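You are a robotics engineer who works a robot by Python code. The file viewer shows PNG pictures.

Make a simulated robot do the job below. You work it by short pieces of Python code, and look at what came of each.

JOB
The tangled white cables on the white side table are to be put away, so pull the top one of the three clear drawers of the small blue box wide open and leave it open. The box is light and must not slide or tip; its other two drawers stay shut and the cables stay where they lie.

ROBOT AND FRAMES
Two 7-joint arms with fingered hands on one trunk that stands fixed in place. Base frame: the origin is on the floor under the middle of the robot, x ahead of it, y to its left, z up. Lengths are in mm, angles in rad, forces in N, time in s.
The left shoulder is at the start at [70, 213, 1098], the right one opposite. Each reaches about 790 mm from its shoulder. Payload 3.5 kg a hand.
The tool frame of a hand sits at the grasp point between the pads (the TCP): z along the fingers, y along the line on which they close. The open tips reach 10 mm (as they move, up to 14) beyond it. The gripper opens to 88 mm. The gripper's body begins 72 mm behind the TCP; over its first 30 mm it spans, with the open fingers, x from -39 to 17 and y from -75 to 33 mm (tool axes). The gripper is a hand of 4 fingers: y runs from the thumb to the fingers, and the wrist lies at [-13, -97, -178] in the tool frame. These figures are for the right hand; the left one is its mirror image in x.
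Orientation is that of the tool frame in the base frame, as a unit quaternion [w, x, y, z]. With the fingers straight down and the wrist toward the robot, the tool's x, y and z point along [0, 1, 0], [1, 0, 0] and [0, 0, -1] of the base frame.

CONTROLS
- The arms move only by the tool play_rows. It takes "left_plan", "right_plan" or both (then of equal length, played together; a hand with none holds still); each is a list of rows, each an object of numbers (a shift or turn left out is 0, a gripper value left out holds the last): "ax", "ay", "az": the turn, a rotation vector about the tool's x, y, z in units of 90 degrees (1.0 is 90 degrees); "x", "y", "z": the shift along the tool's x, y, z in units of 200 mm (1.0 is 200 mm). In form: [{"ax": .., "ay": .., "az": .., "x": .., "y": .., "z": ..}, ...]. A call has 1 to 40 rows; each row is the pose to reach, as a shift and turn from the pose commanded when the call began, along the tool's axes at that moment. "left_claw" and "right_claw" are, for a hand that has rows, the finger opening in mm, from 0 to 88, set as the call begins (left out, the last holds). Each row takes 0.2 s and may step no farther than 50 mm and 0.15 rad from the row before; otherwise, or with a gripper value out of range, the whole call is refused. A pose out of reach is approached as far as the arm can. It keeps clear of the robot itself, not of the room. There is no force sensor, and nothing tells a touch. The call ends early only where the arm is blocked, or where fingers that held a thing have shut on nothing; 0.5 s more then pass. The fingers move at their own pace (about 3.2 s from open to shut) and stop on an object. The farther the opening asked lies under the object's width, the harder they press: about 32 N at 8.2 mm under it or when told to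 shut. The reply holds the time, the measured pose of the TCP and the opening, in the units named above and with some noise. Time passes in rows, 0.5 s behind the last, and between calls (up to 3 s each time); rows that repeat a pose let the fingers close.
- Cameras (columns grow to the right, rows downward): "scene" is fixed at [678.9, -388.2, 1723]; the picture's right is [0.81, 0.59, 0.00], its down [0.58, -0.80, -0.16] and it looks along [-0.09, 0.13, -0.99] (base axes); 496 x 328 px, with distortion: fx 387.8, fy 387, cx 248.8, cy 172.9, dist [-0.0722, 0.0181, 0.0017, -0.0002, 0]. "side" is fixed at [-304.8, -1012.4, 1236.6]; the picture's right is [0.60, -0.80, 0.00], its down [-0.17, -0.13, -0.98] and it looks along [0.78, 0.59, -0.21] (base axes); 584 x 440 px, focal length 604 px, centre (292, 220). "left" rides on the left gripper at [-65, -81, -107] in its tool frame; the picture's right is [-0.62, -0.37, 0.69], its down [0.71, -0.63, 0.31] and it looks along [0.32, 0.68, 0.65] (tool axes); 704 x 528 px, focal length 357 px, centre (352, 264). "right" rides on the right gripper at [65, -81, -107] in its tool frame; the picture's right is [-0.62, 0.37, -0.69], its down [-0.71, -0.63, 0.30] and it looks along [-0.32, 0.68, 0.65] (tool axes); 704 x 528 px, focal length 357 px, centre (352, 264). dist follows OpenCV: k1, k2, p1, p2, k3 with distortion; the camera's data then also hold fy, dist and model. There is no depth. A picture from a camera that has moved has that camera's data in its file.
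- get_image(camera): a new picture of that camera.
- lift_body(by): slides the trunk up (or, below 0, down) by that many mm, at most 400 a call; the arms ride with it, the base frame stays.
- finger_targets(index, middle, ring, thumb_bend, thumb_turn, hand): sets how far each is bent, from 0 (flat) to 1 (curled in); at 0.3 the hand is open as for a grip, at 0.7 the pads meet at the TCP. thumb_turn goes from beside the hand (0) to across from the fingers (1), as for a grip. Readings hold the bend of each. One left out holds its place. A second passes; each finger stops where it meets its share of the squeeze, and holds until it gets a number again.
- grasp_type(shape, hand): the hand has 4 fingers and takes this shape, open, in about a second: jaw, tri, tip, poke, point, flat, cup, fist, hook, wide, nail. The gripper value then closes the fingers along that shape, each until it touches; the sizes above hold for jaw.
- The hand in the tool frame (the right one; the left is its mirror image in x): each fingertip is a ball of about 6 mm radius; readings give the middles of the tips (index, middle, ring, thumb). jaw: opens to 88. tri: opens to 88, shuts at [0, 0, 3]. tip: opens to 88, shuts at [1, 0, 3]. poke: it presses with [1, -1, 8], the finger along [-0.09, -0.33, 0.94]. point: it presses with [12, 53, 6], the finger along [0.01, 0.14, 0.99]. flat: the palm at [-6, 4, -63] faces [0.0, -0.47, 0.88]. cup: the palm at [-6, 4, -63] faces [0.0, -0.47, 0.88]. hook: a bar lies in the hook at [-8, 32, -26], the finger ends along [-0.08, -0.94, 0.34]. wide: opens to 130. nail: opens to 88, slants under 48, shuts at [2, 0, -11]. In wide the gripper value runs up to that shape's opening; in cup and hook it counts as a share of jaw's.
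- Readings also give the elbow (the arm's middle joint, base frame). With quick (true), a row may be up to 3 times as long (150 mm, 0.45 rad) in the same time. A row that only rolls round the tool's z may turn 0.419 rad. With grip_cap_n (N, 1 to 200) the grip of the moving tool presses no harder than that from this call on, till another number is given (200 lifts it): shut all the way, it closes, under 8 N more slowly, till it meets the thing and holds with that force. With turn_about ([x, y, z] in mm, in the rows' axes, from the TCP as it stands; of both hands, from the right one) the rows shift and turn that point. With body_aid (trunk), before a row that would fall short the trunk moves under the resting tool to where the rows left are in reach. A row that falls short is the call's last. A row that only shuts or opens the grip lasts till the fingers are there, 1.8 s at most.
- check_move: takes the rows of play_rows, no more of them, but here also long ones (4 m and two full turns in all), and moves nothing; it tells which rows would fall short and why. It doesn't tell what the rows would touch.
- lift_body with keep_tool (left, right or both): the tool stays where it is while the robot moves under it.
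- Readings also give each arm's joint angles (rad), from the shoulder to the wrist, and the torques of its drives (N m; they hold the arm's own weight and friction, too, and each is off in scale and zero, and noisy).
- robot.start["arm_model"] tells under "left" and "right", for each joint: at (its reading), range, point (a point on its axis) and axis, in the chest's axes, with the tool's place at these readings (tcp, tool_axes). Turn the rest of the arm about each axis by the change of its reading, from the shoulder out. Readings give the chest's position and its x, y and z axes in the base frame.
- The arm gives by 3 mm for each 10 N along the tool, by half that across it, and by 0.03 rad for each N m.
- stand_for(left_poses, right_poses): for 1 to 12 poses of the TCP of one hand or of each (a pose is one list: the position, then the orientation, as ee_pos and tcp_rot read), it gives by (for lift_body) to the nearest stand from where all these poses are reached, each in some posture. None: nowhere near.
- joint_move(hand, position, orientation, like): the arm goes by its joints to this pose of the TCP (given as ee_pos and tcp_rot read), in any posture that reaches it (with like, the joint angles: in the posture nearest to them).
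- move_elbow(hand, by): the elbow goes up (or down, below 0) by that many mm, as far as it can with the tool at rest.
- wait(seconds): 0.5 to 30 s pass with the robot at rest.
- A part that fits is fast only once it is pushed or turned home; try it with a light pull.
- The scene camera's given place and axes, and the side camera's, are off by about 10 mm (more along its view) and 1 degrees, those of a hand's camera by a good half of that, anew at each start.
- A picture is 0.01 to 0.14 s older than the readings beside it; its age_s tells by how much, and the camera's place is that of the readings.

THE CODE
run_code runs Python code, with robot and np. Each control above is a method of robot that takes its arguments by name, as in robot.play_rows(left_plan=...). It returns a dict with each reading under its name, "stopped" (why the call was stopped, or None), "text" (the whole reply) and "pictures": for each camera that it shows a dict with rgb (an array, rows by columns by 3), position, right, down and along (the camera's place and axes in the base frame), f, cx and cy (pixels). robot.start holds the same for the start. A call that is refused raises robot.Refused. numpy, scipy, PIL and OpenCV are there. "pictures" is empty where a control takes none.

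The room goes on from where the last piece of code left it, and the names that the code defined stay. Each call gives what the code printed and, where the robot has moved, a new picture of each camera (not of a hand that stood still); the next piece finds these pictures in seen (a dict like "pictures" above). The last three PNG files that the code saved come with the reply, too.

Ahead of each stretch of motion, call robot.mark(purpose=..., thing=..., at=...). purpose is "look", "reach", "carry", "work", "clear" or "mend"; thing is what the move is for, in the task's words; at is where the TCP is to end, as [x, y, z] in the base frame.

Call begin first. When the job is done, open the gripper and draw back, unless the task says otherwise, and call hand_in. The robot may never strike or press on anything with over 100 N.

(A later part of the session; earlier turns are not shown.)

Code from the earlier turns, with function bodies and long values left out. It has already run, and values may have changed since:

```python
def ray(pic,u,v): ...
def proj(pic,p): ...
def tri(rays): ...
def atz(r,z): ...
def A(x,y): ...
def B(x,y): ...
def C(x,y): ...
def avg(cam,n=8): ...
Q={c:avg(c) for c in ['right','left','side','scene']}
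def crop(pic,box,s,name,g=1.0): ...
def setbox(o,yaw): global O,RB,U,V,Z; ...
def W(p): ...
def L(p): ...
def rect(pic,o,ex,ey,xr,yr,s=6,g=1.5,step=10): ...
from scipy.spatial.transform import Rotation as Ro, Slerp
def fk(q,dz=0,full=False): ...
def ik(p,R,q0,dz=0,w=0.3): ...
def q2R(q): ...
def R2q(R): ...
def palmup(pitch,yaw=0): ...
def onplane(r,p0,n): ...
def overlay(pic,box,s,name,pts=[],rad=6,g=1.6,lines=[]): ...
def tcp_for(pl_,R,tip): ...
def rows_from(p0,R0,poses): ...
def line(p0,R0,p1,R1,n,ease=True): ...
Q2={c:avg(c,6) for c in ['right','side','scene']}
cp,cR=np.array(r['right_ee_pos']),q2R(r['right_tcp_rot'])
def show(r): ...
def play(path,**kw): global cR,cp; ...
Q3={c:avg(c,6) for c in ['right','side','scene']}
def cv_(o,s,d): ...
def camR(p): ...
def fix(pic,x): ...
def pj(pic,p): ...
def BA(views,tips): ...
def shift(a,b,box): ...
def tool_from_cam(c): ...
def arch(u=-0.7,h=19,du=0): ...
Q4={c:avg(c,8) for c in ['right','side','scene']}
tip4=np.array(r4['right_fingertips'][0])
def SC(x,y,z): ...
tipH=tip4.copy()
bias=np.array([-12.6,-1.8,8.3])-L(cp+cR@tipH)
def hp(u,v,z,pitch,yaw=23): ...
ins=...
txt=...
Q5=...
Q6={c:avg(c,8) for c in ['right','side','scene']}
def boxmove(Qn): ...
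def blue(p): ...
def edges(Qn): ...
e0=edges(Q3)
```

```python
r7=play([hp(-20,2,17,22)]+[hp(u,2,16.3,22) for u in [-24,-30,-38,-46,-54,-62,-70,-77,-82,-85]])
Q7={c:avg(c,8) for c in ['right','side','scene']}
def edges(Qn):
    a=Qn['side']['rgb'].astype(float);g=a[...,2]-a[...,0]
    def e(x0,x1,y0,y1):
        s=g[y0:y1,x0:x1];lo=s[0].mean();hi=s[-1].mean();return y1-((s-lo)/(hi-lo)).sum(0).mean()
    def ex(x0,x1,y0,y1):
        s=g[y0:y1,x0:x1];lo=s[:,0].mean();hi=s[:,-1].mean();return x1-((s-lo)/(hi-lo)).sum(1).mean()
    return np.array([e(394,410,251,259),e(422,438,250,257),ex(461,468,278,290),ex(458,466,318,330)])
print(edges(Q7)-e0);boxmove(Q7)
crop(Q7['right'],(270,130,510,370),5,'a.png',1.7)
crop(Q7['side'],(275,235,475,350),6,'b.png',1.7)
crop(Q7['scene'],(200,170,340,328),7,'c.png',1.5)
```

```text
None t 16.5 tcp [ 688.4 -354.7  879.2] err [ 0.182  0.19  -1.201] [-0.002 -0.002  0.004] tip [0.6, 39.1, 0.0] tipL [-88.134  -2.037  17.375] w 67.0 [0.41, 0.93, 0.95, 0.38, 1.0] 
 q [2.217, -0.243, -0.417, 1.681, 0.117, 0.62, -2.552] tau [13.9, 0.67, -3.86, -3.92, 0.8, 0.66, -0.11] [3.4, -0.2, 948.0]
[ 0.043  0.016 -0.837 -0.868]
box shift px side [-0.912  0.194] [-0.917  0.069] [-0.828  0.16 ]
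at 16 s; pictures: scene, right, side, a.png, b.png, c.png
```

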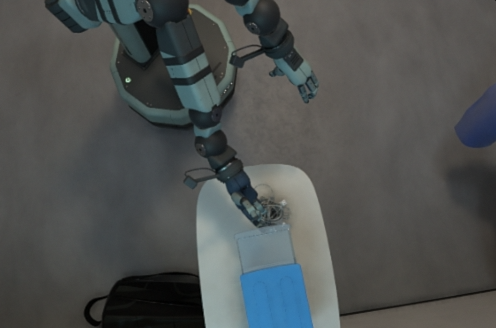

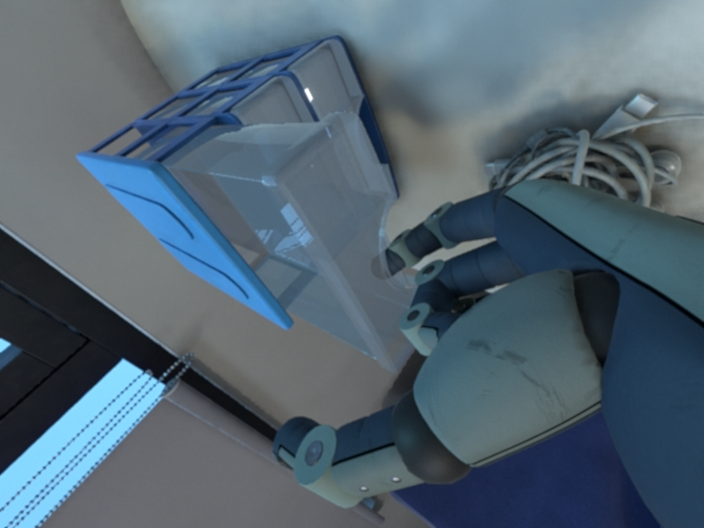

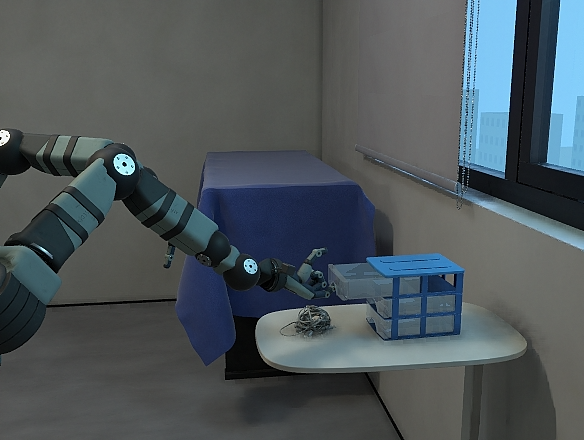

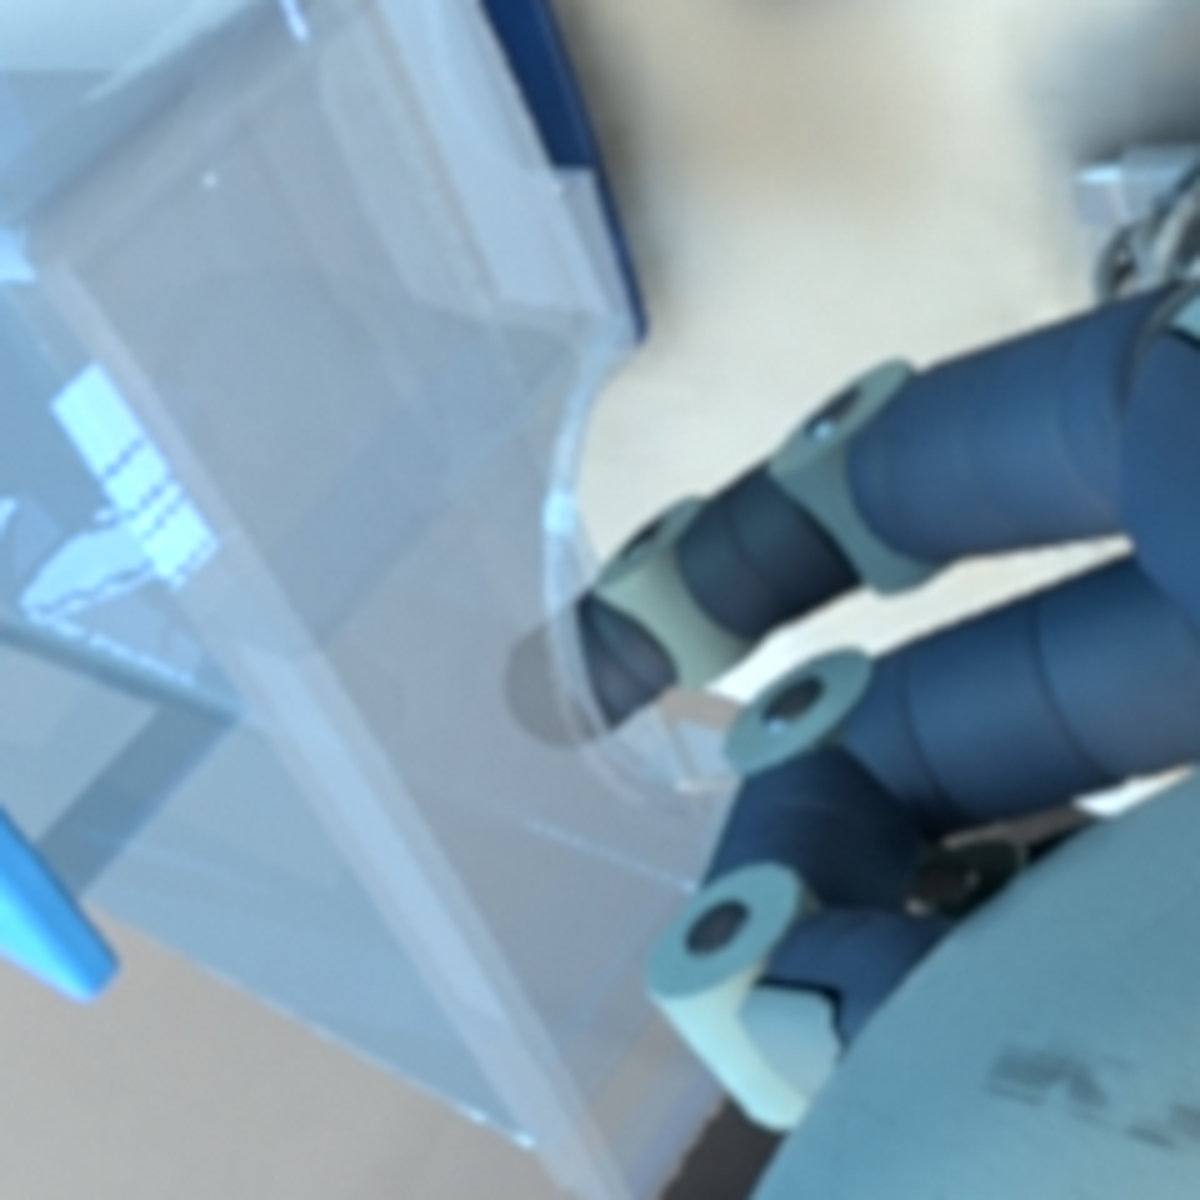

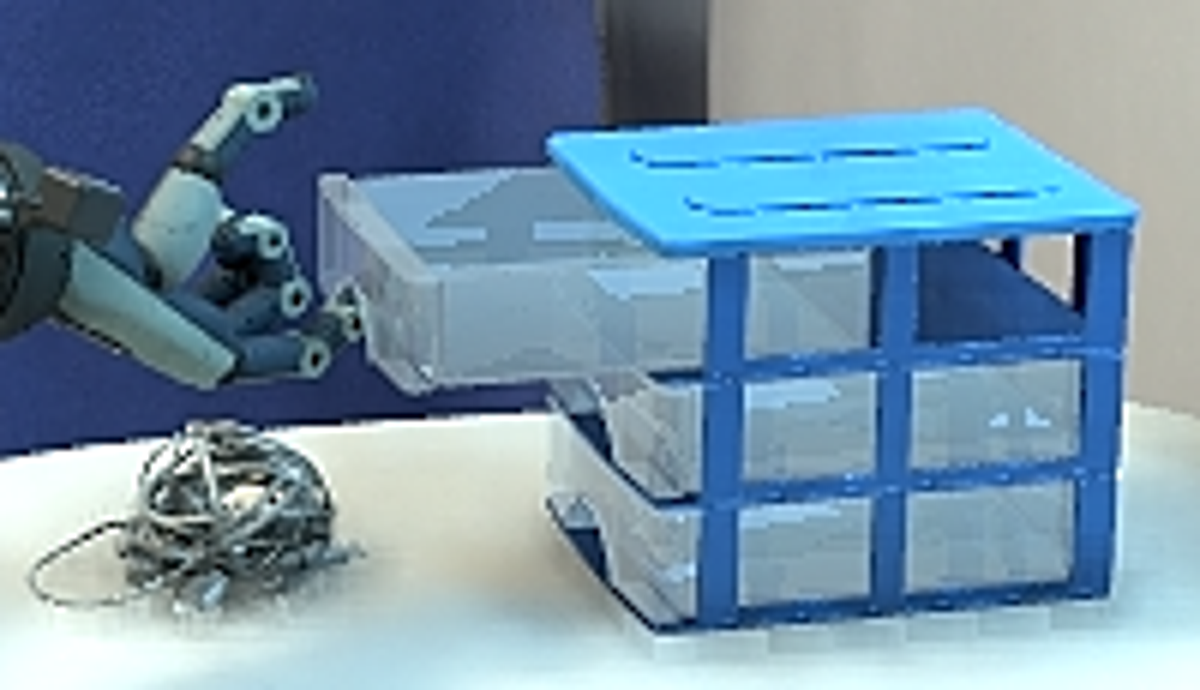

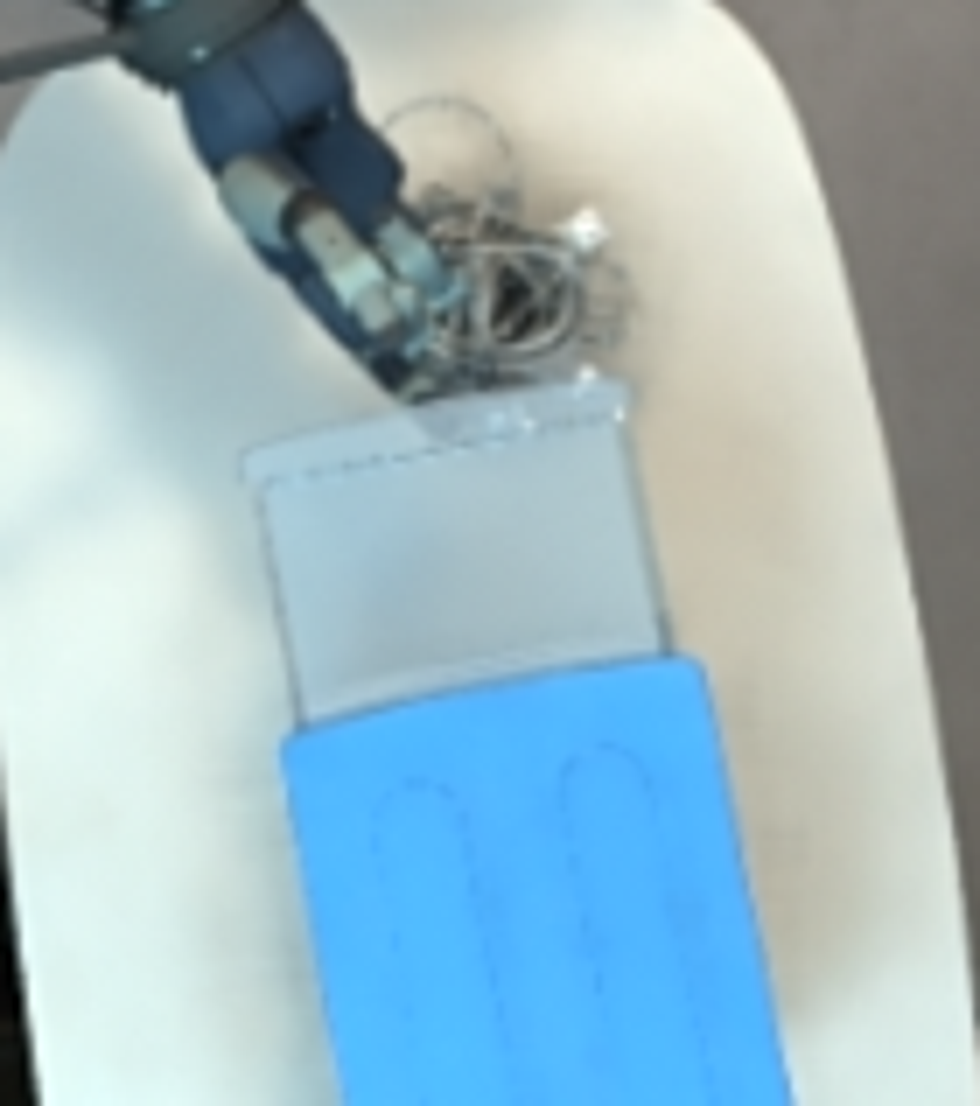

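```python
r8=play([hp(-86.2,2,16.1,22),hp(-87.5,2,16.0,22)])
Q8={c:avg(c,8) for c in ['right','side','scene']}
print(edges(Q8)-e0);boxmove(Q8)
print('drawer',shift(Q7['side'],Q8['side'],(324,260,345,280)),'hand',shift(Q7['side'],Q8['side'],(290,245,326,300)))
print('hand cam: lid',shift(Q7['right'],Q8['right'],(70,130,200,250)),'drawer',shift(Q7['right'],Q8['right'],(340,340,400,385)))
```

```text
None t 17.2 tcp [ 687.1 -352.9  877.8] err [ 0.746  0.323 -2.301] [-0.    -0.001  0.003] tip [-0.3, 40.1, 1.0] tipL [-89.515  -0.217  15.403] w 67.7 [0.4, 0.93, 0.95, 0.38, 1.0] 
 q [2.22, -0.248, -0.414, 1.689, 0.122, 0.623, -2.545] tau [14.46, -0.3, -3.47, -3.4, 0.87, 0.67, -0.09] [3.4, -0.1, 948.0]
[ 0.069  0.016 -0.787 -0.892]
box shift px side [-0.893  0.347] [-0.863  0.088] [-0.776  0.227]
drawer [-0.347  0.057] hand [-1.084  0.02 ]
hand cam: lid [-0.992 -0.271] drawer [-0.718 -0.618]
at 17 s; pictures: scene, side
```

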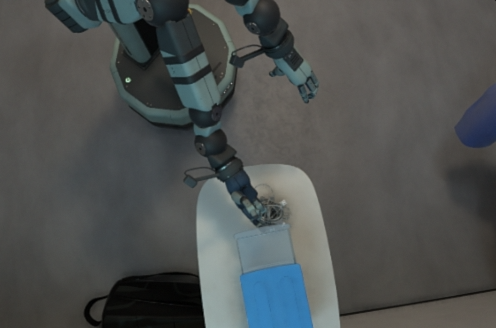

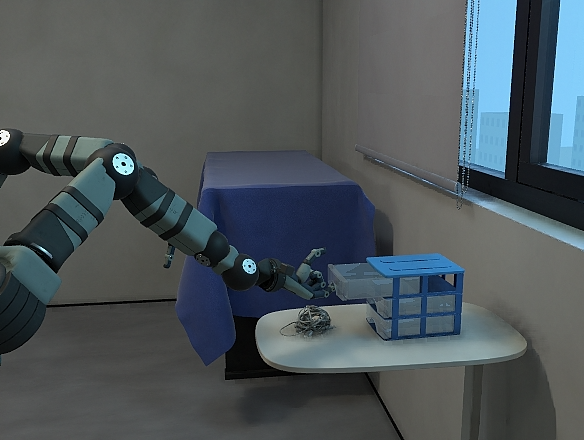

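```python
r9=play([hp(-89.5,2,16.1,22),hp(-91.5,2,16.2,22)])
Q9={c:avg(c,8) for c in ['right','side','scene']}
print(edges(Q9)-e0);boxmove(Q9)
print('drawer',shift(Q8['side'],Q9['side'],(324,260,345,280)),'hand',shift(Q8['side'],Q9['side'],(290,245,324,300)))
crop(Q9['right'],(270,130,510,370),5,'a.png',1.7)
crop(Q9['side'],(275,235,475,350),6,'b.png',1.7)
```

```text
None t 17.8 tcp [ 682.5 -351.   880.1] err [-0.872 -0.443 -0.201] [-0.    -0.001  0.003] tip [-0.3, 40.1, 1.0] tipL [-94.21   -1.867  17.703] w 67.9 [0.4, 0.93, 0.95, 0.38, 1.0] 
 q [2.229, -0.257, -0.408, 1.709, 0.129, 0.632, -2.538] tau [14.49, -0.34, -3.42, -3.51, 0.91, 0.71, -0.07] [3.4, -0.1, 948.0]
[ 0.046  0.018 -0.864 -0.973]
box shift px side [-0.933  0.369] [-1.02   0.113] [-0.933  0.157]
drawer [-2.373  0.011] hand [-2.096  0.008]
at 18 s; pictures: scene, right, side, a.png, b.png
```

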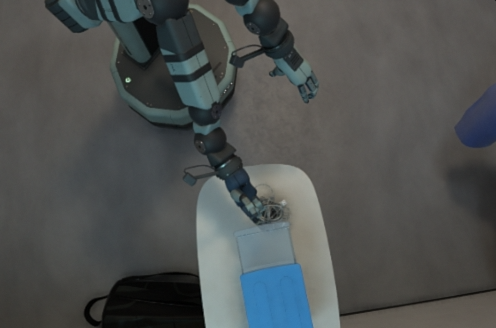

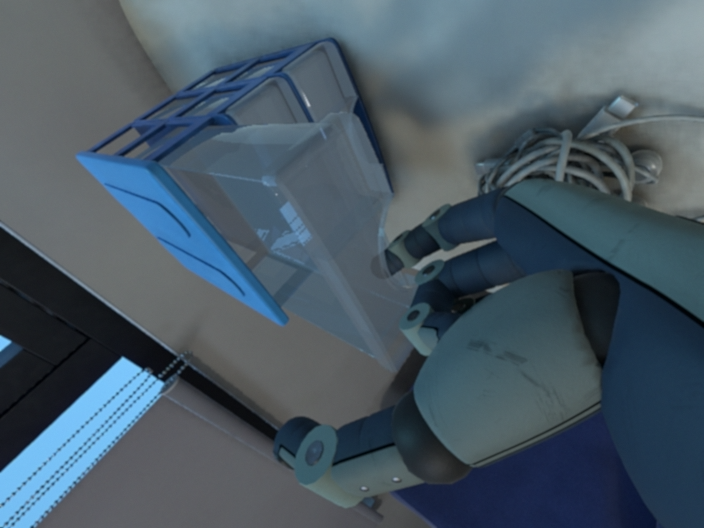

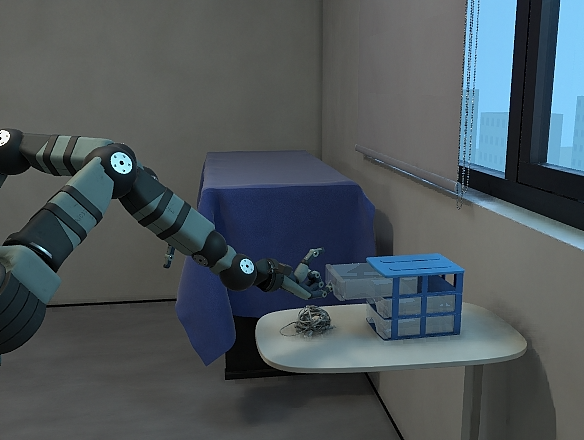

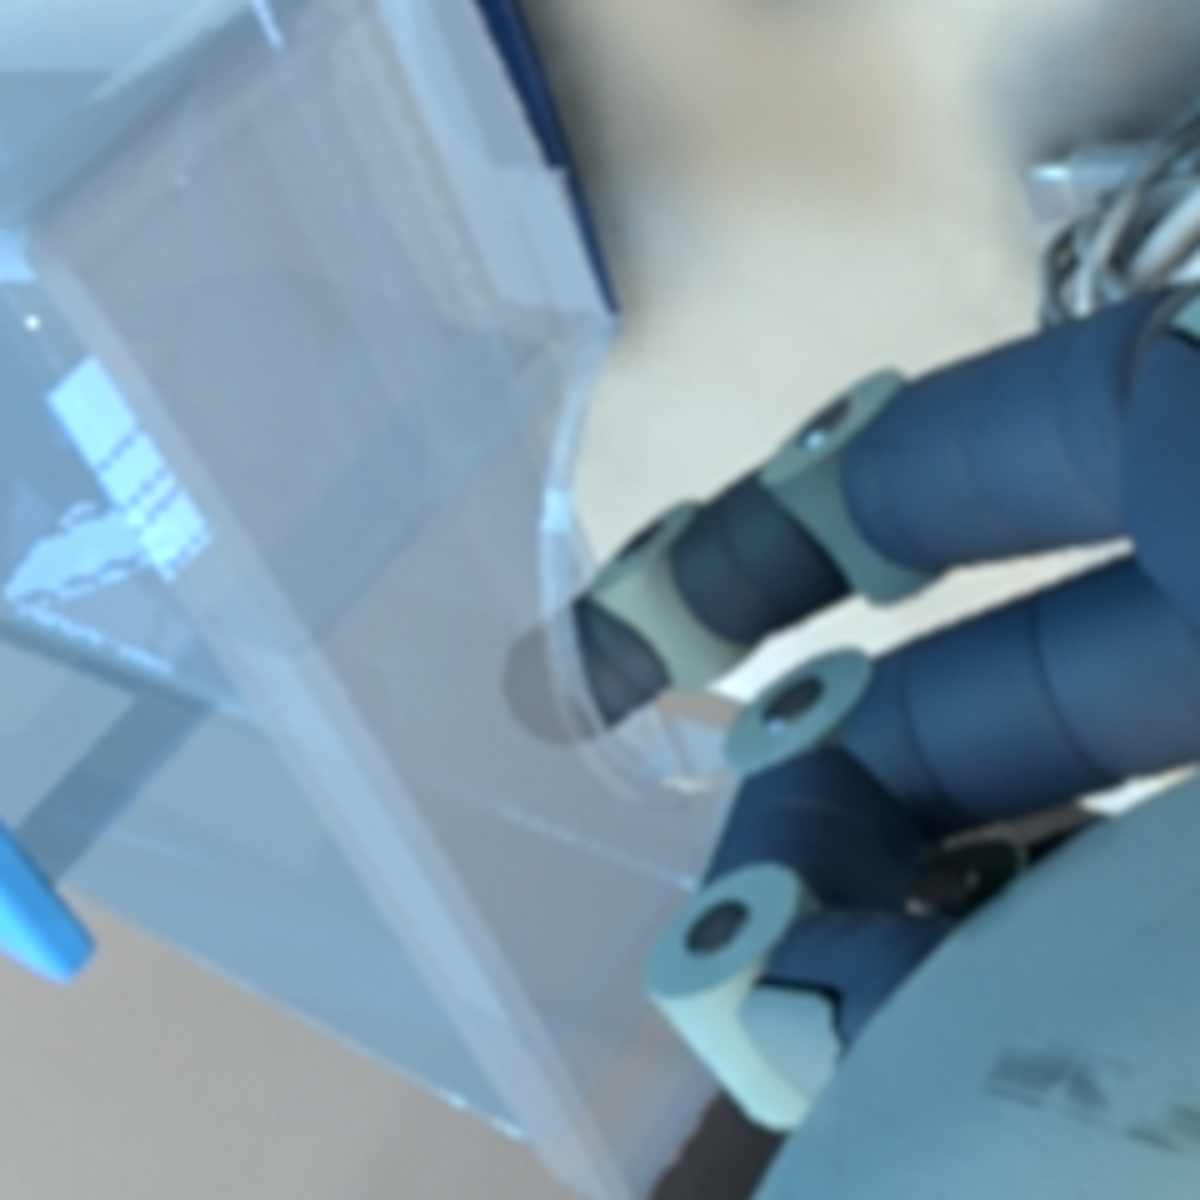

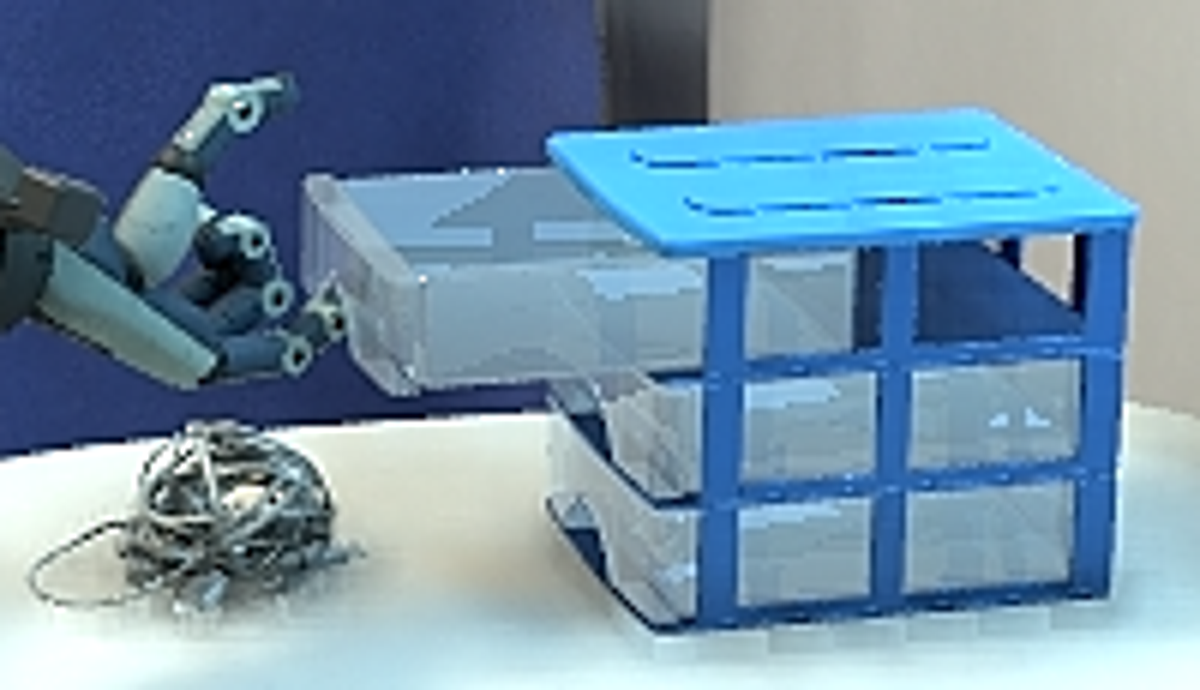

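```python
u=-91.5;Qp=Q9;ep=edges(Q9)-e0
while u>-123:
    u-=4.5
    r=robot.play_rows(right_plan=rows_from(cp,cR,[hp(u,2,16.2,22)]));cp,cR=hp(u,2,16.2,22)
    Qn={'side':avg('side',5)};e=edges(Qn)-e0
    x0=int(322+(u+91.5)/2.1)
    d=shift(Qp['side'],Qn['side'],(x0,260,x0+22,280))
    print(u,r['stopped'],e,'drawer',d,r['right_fingertips'][0])
    stop=r['stopped'] or (e[2:]-ep[2:]).min()<-0.35 or d[0]>-1.0
    Qp,ep=Qn,e
    if stop: break
show(r)
Q10={c:avg(c,6) for c in ['right','side','scene']};boxmove(Q10)
crop(Q10['right'],(270,130,510,370),5,'a.png',1.7)
crop(Q10['side'],(255,235,475,350),6,'b.png',1.7)
```

```text
-96.0 None [ 0.022  0.016 -0.914 -1.028] drawer [-2.49   0.024] [-0.3, 40.1, 1.0]
-100.5 None [-0.005  0.004 -0.829 -0.894] drawer [-1.445 -0.07 ] [-0.3, 40.1, 1.0]
-105.0 None [ 0.075  0.039 -0.95  -1.076] drawer [-2.665  0.349] [-0.3, 40.1, 1.0]
-109.5 None [-0.     0.011 -0.986 -1.166] drawer [-2.18  -0.024] [-1.7, 40.1, 1.1]
-114.0 None [-0.057  0.017 -0.889 -1.125] drawer [-2.174 -0.211] [-0.2, 40.9, 0.4]
-118.5 None [ 0.065  0.021 -1.111 -1.251] drawer [-1.848  0.455] [0.5, 40.7, 0.8]
-123.0 None [-0.006  0.012 -1.195 -1.39 ] drawer [-2.51  -0.117] [-0.5, 40.5, 1.2]
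None t 22.8 tcp [ 660.1 -327.7  880.6] err [0.21  1.862 0.299] [ 0.001 -0.003  0.002] tip [-0.5, 40.5, 1.2] tipL [-126.19     0.935   17.924] w 68.1 [0.4, 0.93, 0.95, 0.38, 1.0] 
 q [2.316, -0.237, -0.265, 1.829, 0.248, 0.679, -2.555] tau [13.1, 0.33, -2.87, -3.45, 0.93, 0.69, -0.09] [2.0, -0.7, 946.2]
box shift px side [-1.419  0.248] [-1.588 -0.109] [-1.447  0.125]
at 23 s; pictures: scene, right, side, a.png, b.png
```

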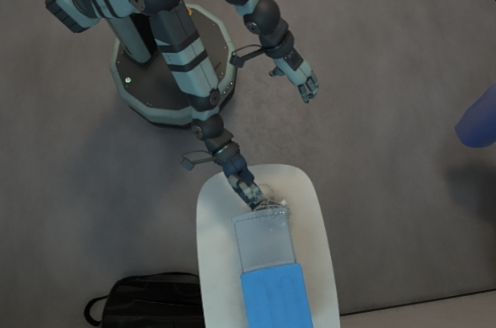

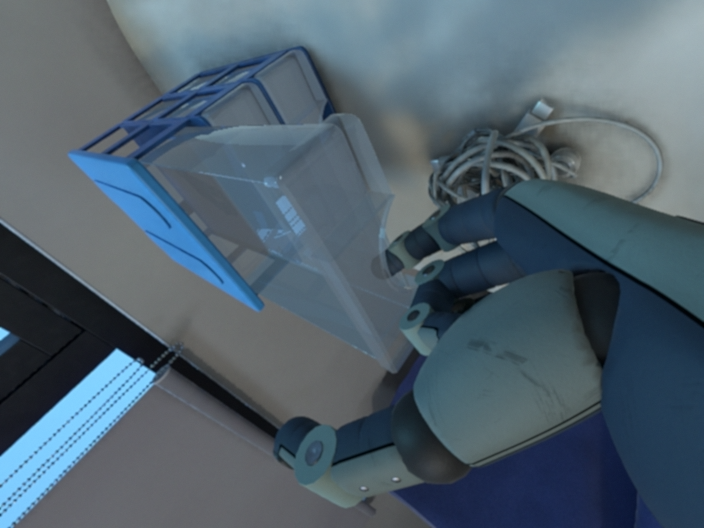

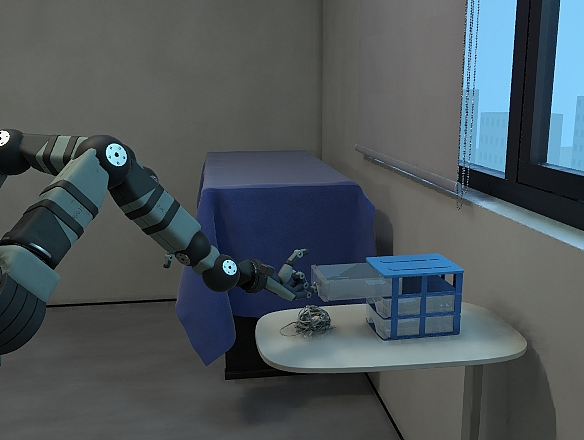

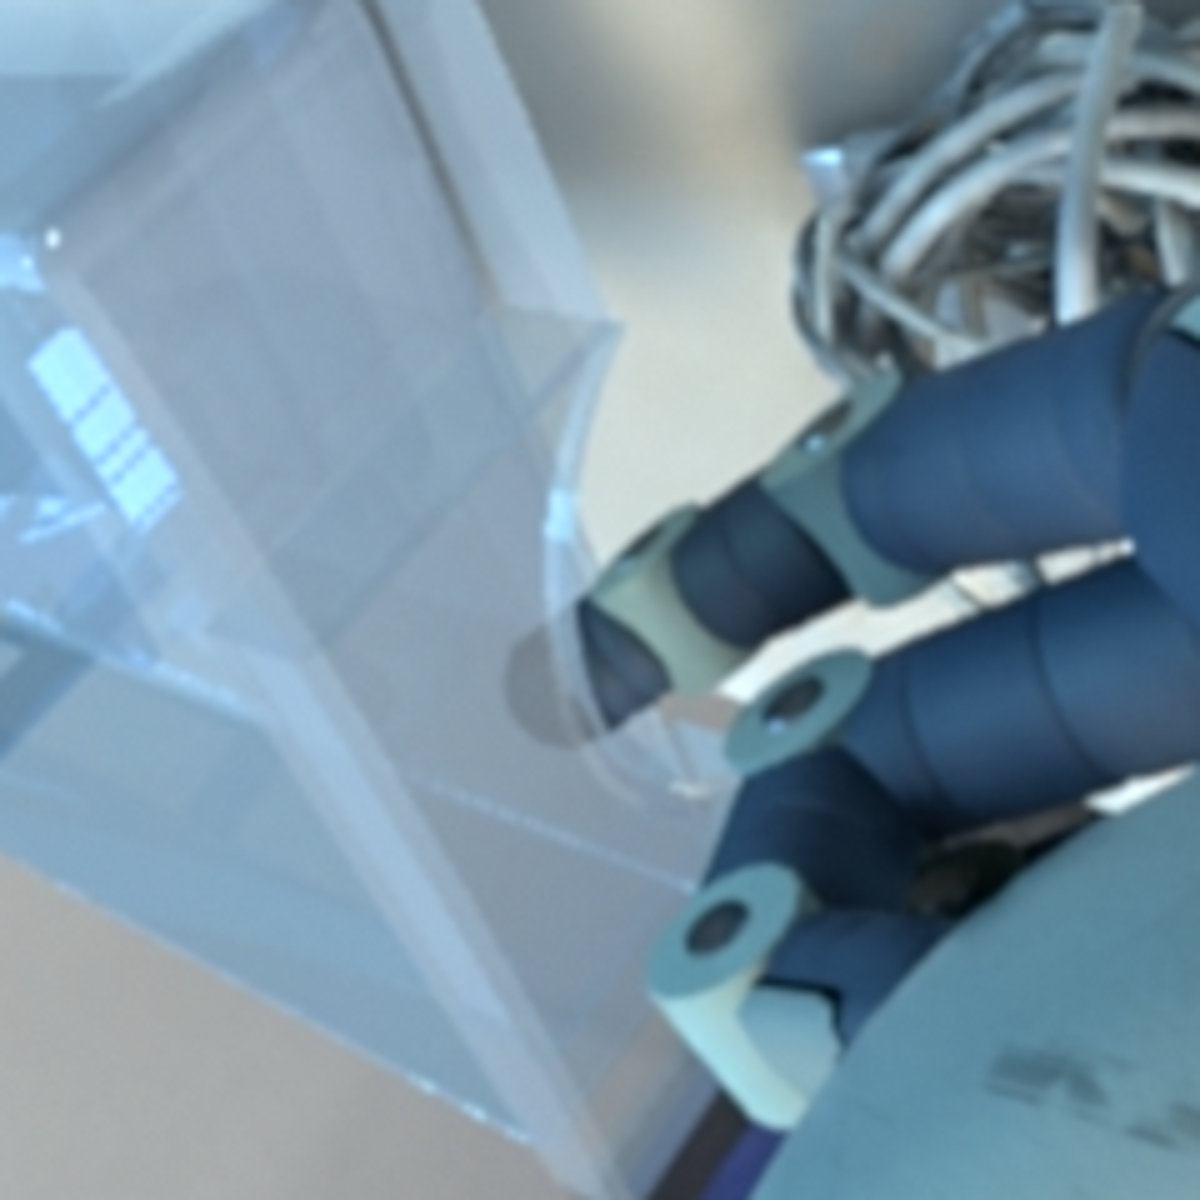

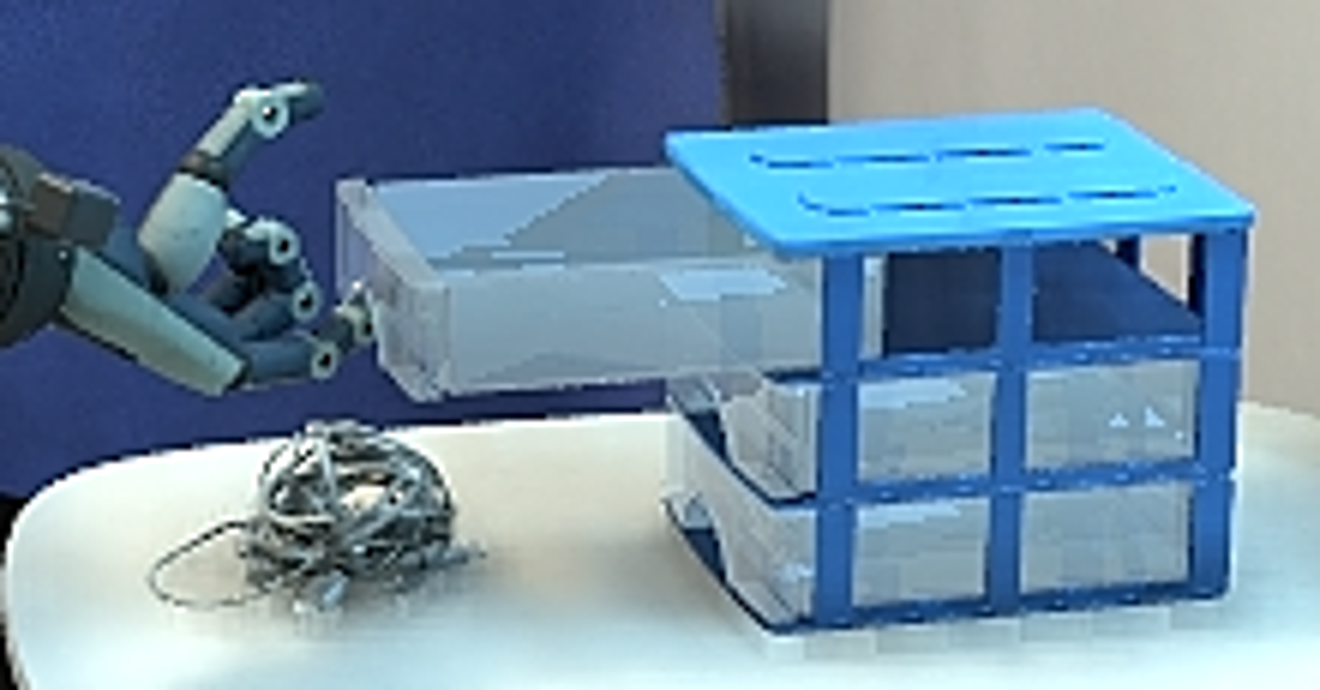

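```python
rel=[hp(-123,1.5,13,22),hp(-124.5,1,10.3,21.5)]
out=[hp(-130,-0.5,10,21),hp(-139,-5,10,20),hp(-150,-16,12,19,24),hp(-162,-34,20,18,25),hp(-175,-57,35,16,26),hp(-188,-82,55,14,27),hp(-200,-106,76,12,28),hp(-209,-124,92,11,29),hp(-214,-133,100,10,30)]
txt=robot.check_move(right_plan=rows_from(cp,cR,rel+out))['text'];print(txt)
if txt.startswith('every'):
    robot.mark(purpose='clear',thing='top drawer of the blue box',at=[float(x) for x in out[-1][0]])
    play(rel)
    Qn={'side':avg('side',5)};d=shift(Q10['side'],Qn['side'],(309,260,335,276));print(d,edges(Qn)-e0)
    if abs(d[1])<0.9:
        play(out,right_claw=88)
    Q11={c:avg(c,6) for c in ['right','side','scene']};boxmove(Q11);print(edges(Q11)-e0)
    print('drawer',shift(Q10['side'],Q11['side'],(309,260,335,276)),'cables',shift(Q['side'],Q11['side'],(276,310,340,342)))
    crop(Q11['side'],(255,235,475,350),6,'b.png',1.7)
    crop(Q11['scene'],(200,170,340,328),6,'c.png',1.4)
```

```text
right hand would fall short: row 9, 10, 11 (row 9: the arm would meet the robot's body; short by 18.0 mm and 0.017 rad; another posture of the arm reaches the last pose; with body_aid the robot looks for a place from which the rows are in reach)
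right fingertips at the last pose, as now bent (base frame): [[518.0, -373.0, 927.0], [473.0, -357.0, 962.0], [469.0, -342.0, 964.0], [503.0, -371.0, 1007.0]]
at 23 s; pictures: scene, side
```

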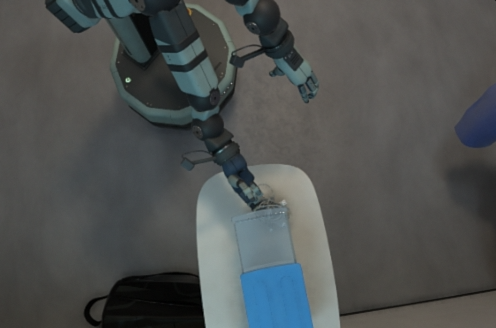

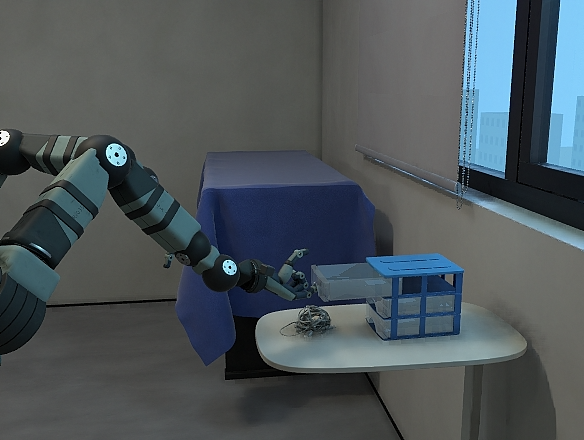

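```python
for ye,ze in [(34,80),(40,70),(30,50),(46,60)]:
    fr=[0.1,0.25,0.45,0.65,0.82,0.94,1]
    uv=[(-150,-16),(-162,-36),(-174,-63),(-185,-93),(-194,-120),(-200,-140),(-203,-150)]
    out=[hp(-130,-0.5,10,21),hp(-139,-5,10,20.5)]+[hp(a,b,10+(ze-10)*t**1.4,20,23+(ye-23)*t) for (a,b),t in zip(uv,fr)]
    txt=robot.check_move(right_plan=rows_from(cp,cR,rel+out))['text'];print(ye,txt)
    if txt.startswith('every'): break
if txt.startswith('every'):
    robot.mark(purpose='clear',thing='top drawer of the blue box',at=[float(x) for x in out[-1][0]])
    play(rel)
    Qn={'side':avg('side',5)};d=shift(Q10['side'],Qn['side'],(309,260,335,276));print(d,edges(Qn)-e0)
    if abs(d[1])<0.9:
        play(out,right_claw=88)
    Q11={c:avg(c,6) for c in ['right','side','scene']};boxmove(Q11);print(edges(Q11)-e0)
    print('drawer',shift(Q10['side'],Q11['side'],(309,260,335,276)),'cables',shift(Q['side'],Q11['side'],(276,310,340,342)))
    crop(Q11['side'],(255,235,475,350),6,'b.png',1.7)
    crop(Q11['scene'],(200,170,340,328),6,'c.png',1.4)
```

```text
34 right hand would fall short: row 8, 9, 10, 11 (row 8: the arm would meet the robot's body; short by 14.0 mm and 0.017 rad; another posture of the arm reaches the last pose; with body_aid the robot looks for a place from which the rows are in reach)
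right fingertips at the last pose, as now bent (base frame): [[515.0, -393.0, 907.0], [463.0, -379.0, 934.0], [458.0, -365.0, 934.0], [486.0, -390.0, 983.0]]
40 right hand would fall short: row 8, 9, 10, 11 (row 8: the arm would meet the robot's body; short by 28.0 mm and 0.052 rad; another posture of the arm reaches the last pose; with body_aid the robot looks for a place from which the rows are in reach)
right fingertips at the last pose, as now bent (base frame): [[515.0, -393.0, 897.0], [462.0, -384.0, 924.0], [456.0, -371.0, 924.0], [486.0, -393.0, 973.0]]
30 right hand would fall short: row 9, 10, 11 (row 9: the arm would meet the robot's body; short by 25.0 mm and 0.017 rad; another posture of the arm reaches the last pose; with body_aid the robot looks for a place from which the rows are in reach)
right fingertips at the last pose, as now bent (base frame): [[515.0, -393.0, 877.0], [464.0, -376.0, 903.0], [461.0, -362.0, 904.0], [487.0, -388.0, 953.0]]
46 right hand would fall short: row 7, 8, 9, 10, 11 (row 7: the arm would meet the robot's body; short by 4.0 mm and 0.017 rad; another posture of the arm reaches the last pose; with body_aid the robot looks for a place from which the rows are in reach)
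right fingertips at the last pose, as now bent (base frame): [[515.0, -393.0, 887.0], [461.0, -390.0, 914.0], [454.0, -378.0, 914.0], [486.0, -396.0, 963.0]]
at 23 s; pictures: scene, side
```

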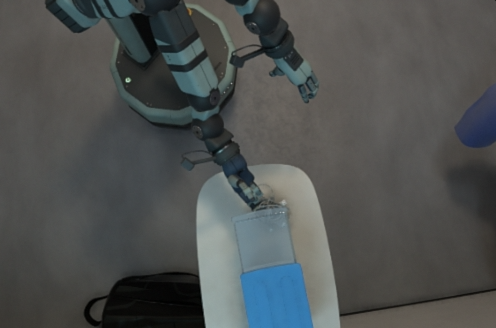

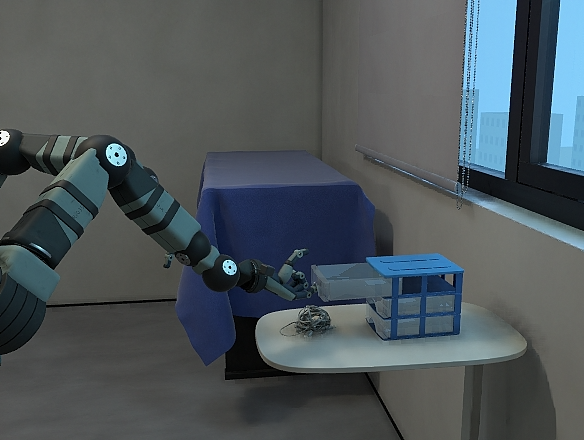

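```python
def hr(a,b,z,pitch,yaw,roll):
    R=palmup(pitch,yaw)@Ro.from_rotvec(np.array([0,.605,.796])*roll).as_matrix()
    return tcp_for(np.array([a,b,z])-bias,R,tipH),R
for ye,ze,ro in [(23,80,.5),(18,80,.5),(15,70,.3),(12,70,.6)]:
    out=[hp(-130,-0.5,10,21),hp(-139,-5,10,20.5)]+[hr(a,b,10+(ze-10)*t**1.4,20-6*t,23+(ye-23)*t*t,ro*max(0,t-.1)/.9) for (a,b),t in zip(uv,fr)]
    txt=robot.check_move(right_plan=rows_from(cp,cR,rel+out))['text'];print(ye,ro,txt)
    if txt.startswith('every'): break
if txt.startswith('every'):
    robot.mark(purpose='clear',thing='top drawer of the blue box',at=[float(x) for x in out[-1][0]])
    play(rel)
    Qn={'side':avg('side',5)};d=shift(Q10['side'],Qn['side'],(309,260,335,276));print(d,edges(Qn)-e0)
    if abs(d[1])<0.9:
        play(out,right_claw=88)
    Q11={c:avg(c,6) for c in ['right','side','scene']};boxmove(Q11);print(edges(Q11)-e0)
    print('drawer',shift(Q10['side'],Q11['side'],(309,260,335,276)),'cables',shift(Q['side'],Q11['side'],(276,310,340,342)))
    crop(Q11['side'],(255,235,475,350),6,'b.png',1.7)
    crop(Q11['scene'],(200,170,340,328),6,'c.png',1.4)
```

```text
23 0.5 every row is in reach
right fingertips at the last pose, as now bent (base frame): [[515.0, -394.0, 908.0], [469.0, -376.0, 941.0], [469.0, -364.0, 949.0], [483.0, -416.0, 978.0]]
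None t 23.6 tcp [ 657.8 -328.2  875.2] err [-0.614  1.212  0.665] [-0.001  0.004  0.003] tip [0.2, 39.2, 1.2] tipL [-128.192   -2.128   13.496] w 67.8 [0.41, 0.93, 0.95, 0.38, 1.0] 
 q [2.311, -0.237, -0.267, 1.833, 0.243, 0.677, -2.557] tau [13.58, 0.43, -2.9, -2.92, 0.67, 0.53, -0.16] [1.9, -0.7, 946.2]
[0.083 0.115] [ 0.048  0.017 -1.118 -1.235]
None t 26.0 tcp [ 497.2 -405.3  941.7] err [-0.429 -0.048 -0.67 ] [0.001 0.002 0.003] tip [0.5, 49.4, 1.9] tipL [-203.578 -149.914   72.658] w 76.7 [0.32, 0.93, 0.95, 0.33, 0.98] 
 q [2.897, -0.056, -0.522, 2.356, -0.265, 0.581, -2.698] tau [6.8, -2.63, -0.79, -3.83, 0.08, 0.69, -0.07] [3.2, -0.8, 947.7]
box shift px side [-1.273  0.463] [-1.534  0.104] [-1.252  0.208]
[ 0.045  0.022 -1.087 -1.28 ]
drawer [0.09  0.113] cables [ 0.206 -0.039]
at 28 s; pictures: scene, right, side, b.png, c.png
```

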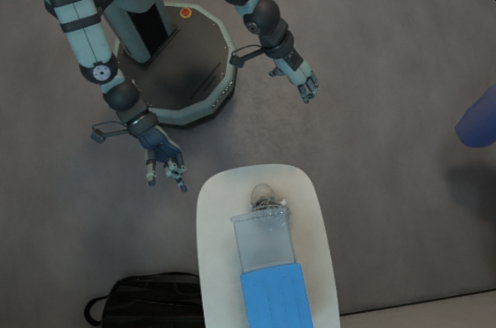

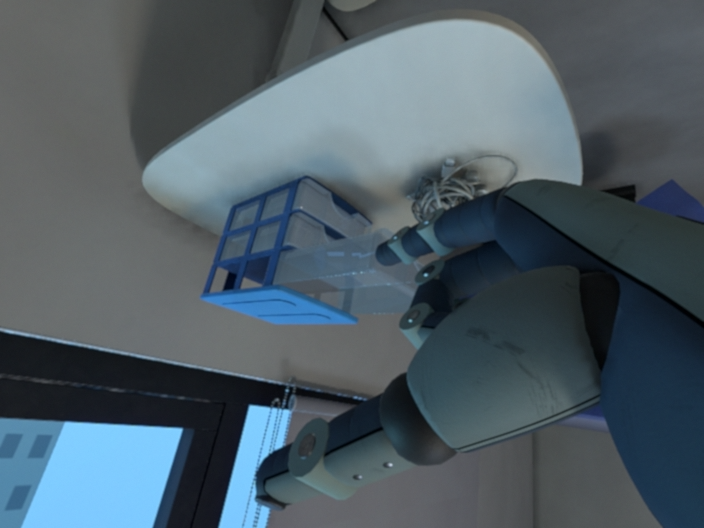

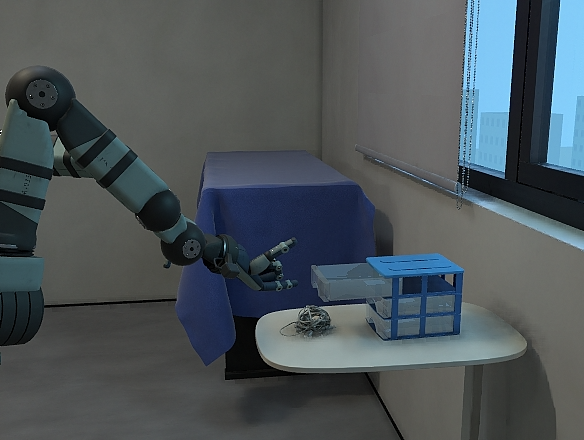

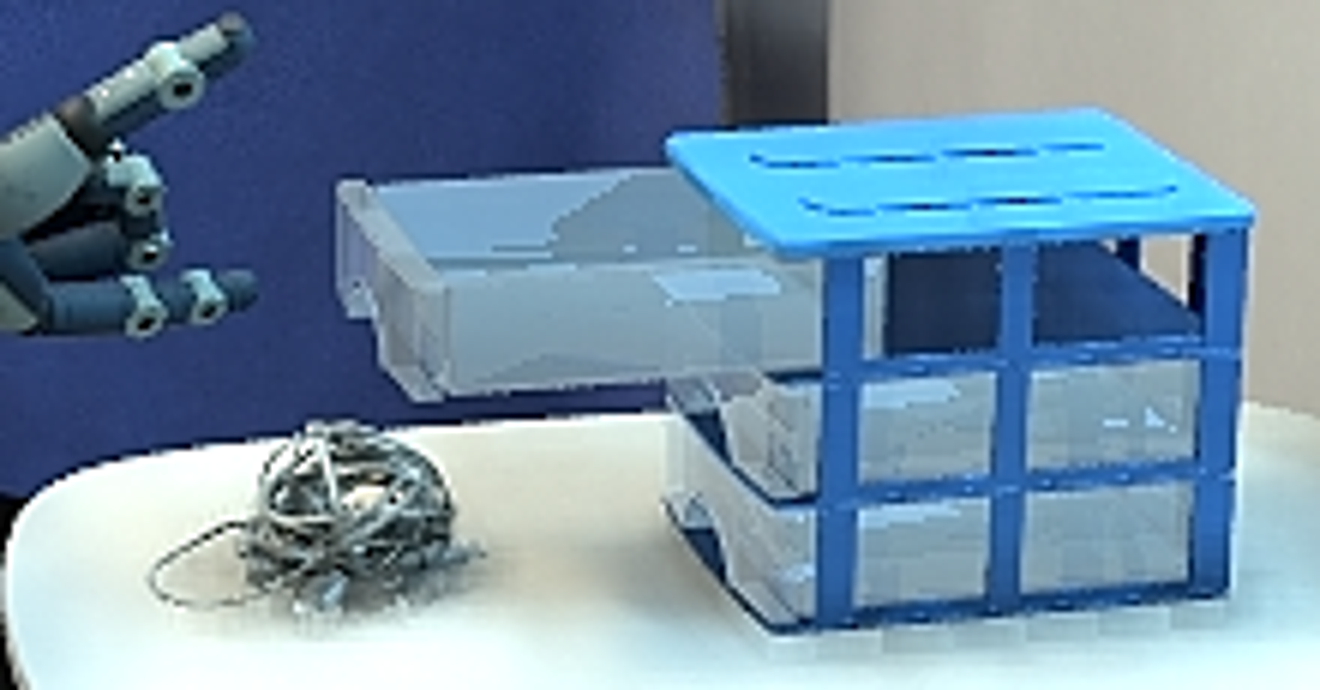

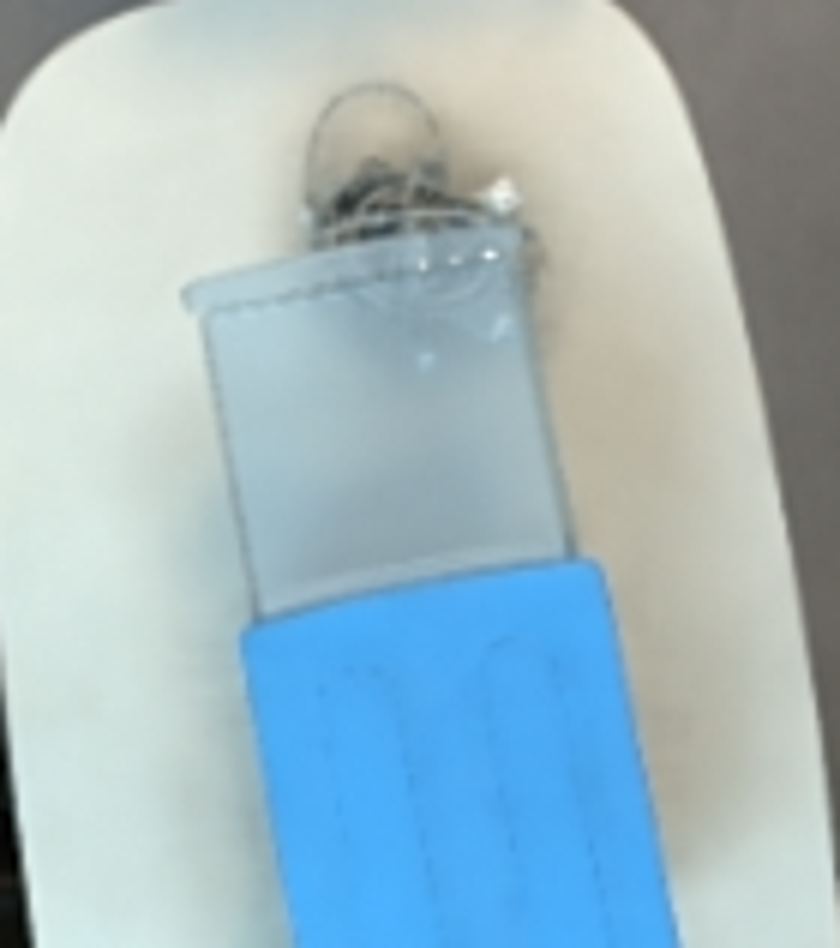

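Request:
hand_in()

```text
Handed in.
```

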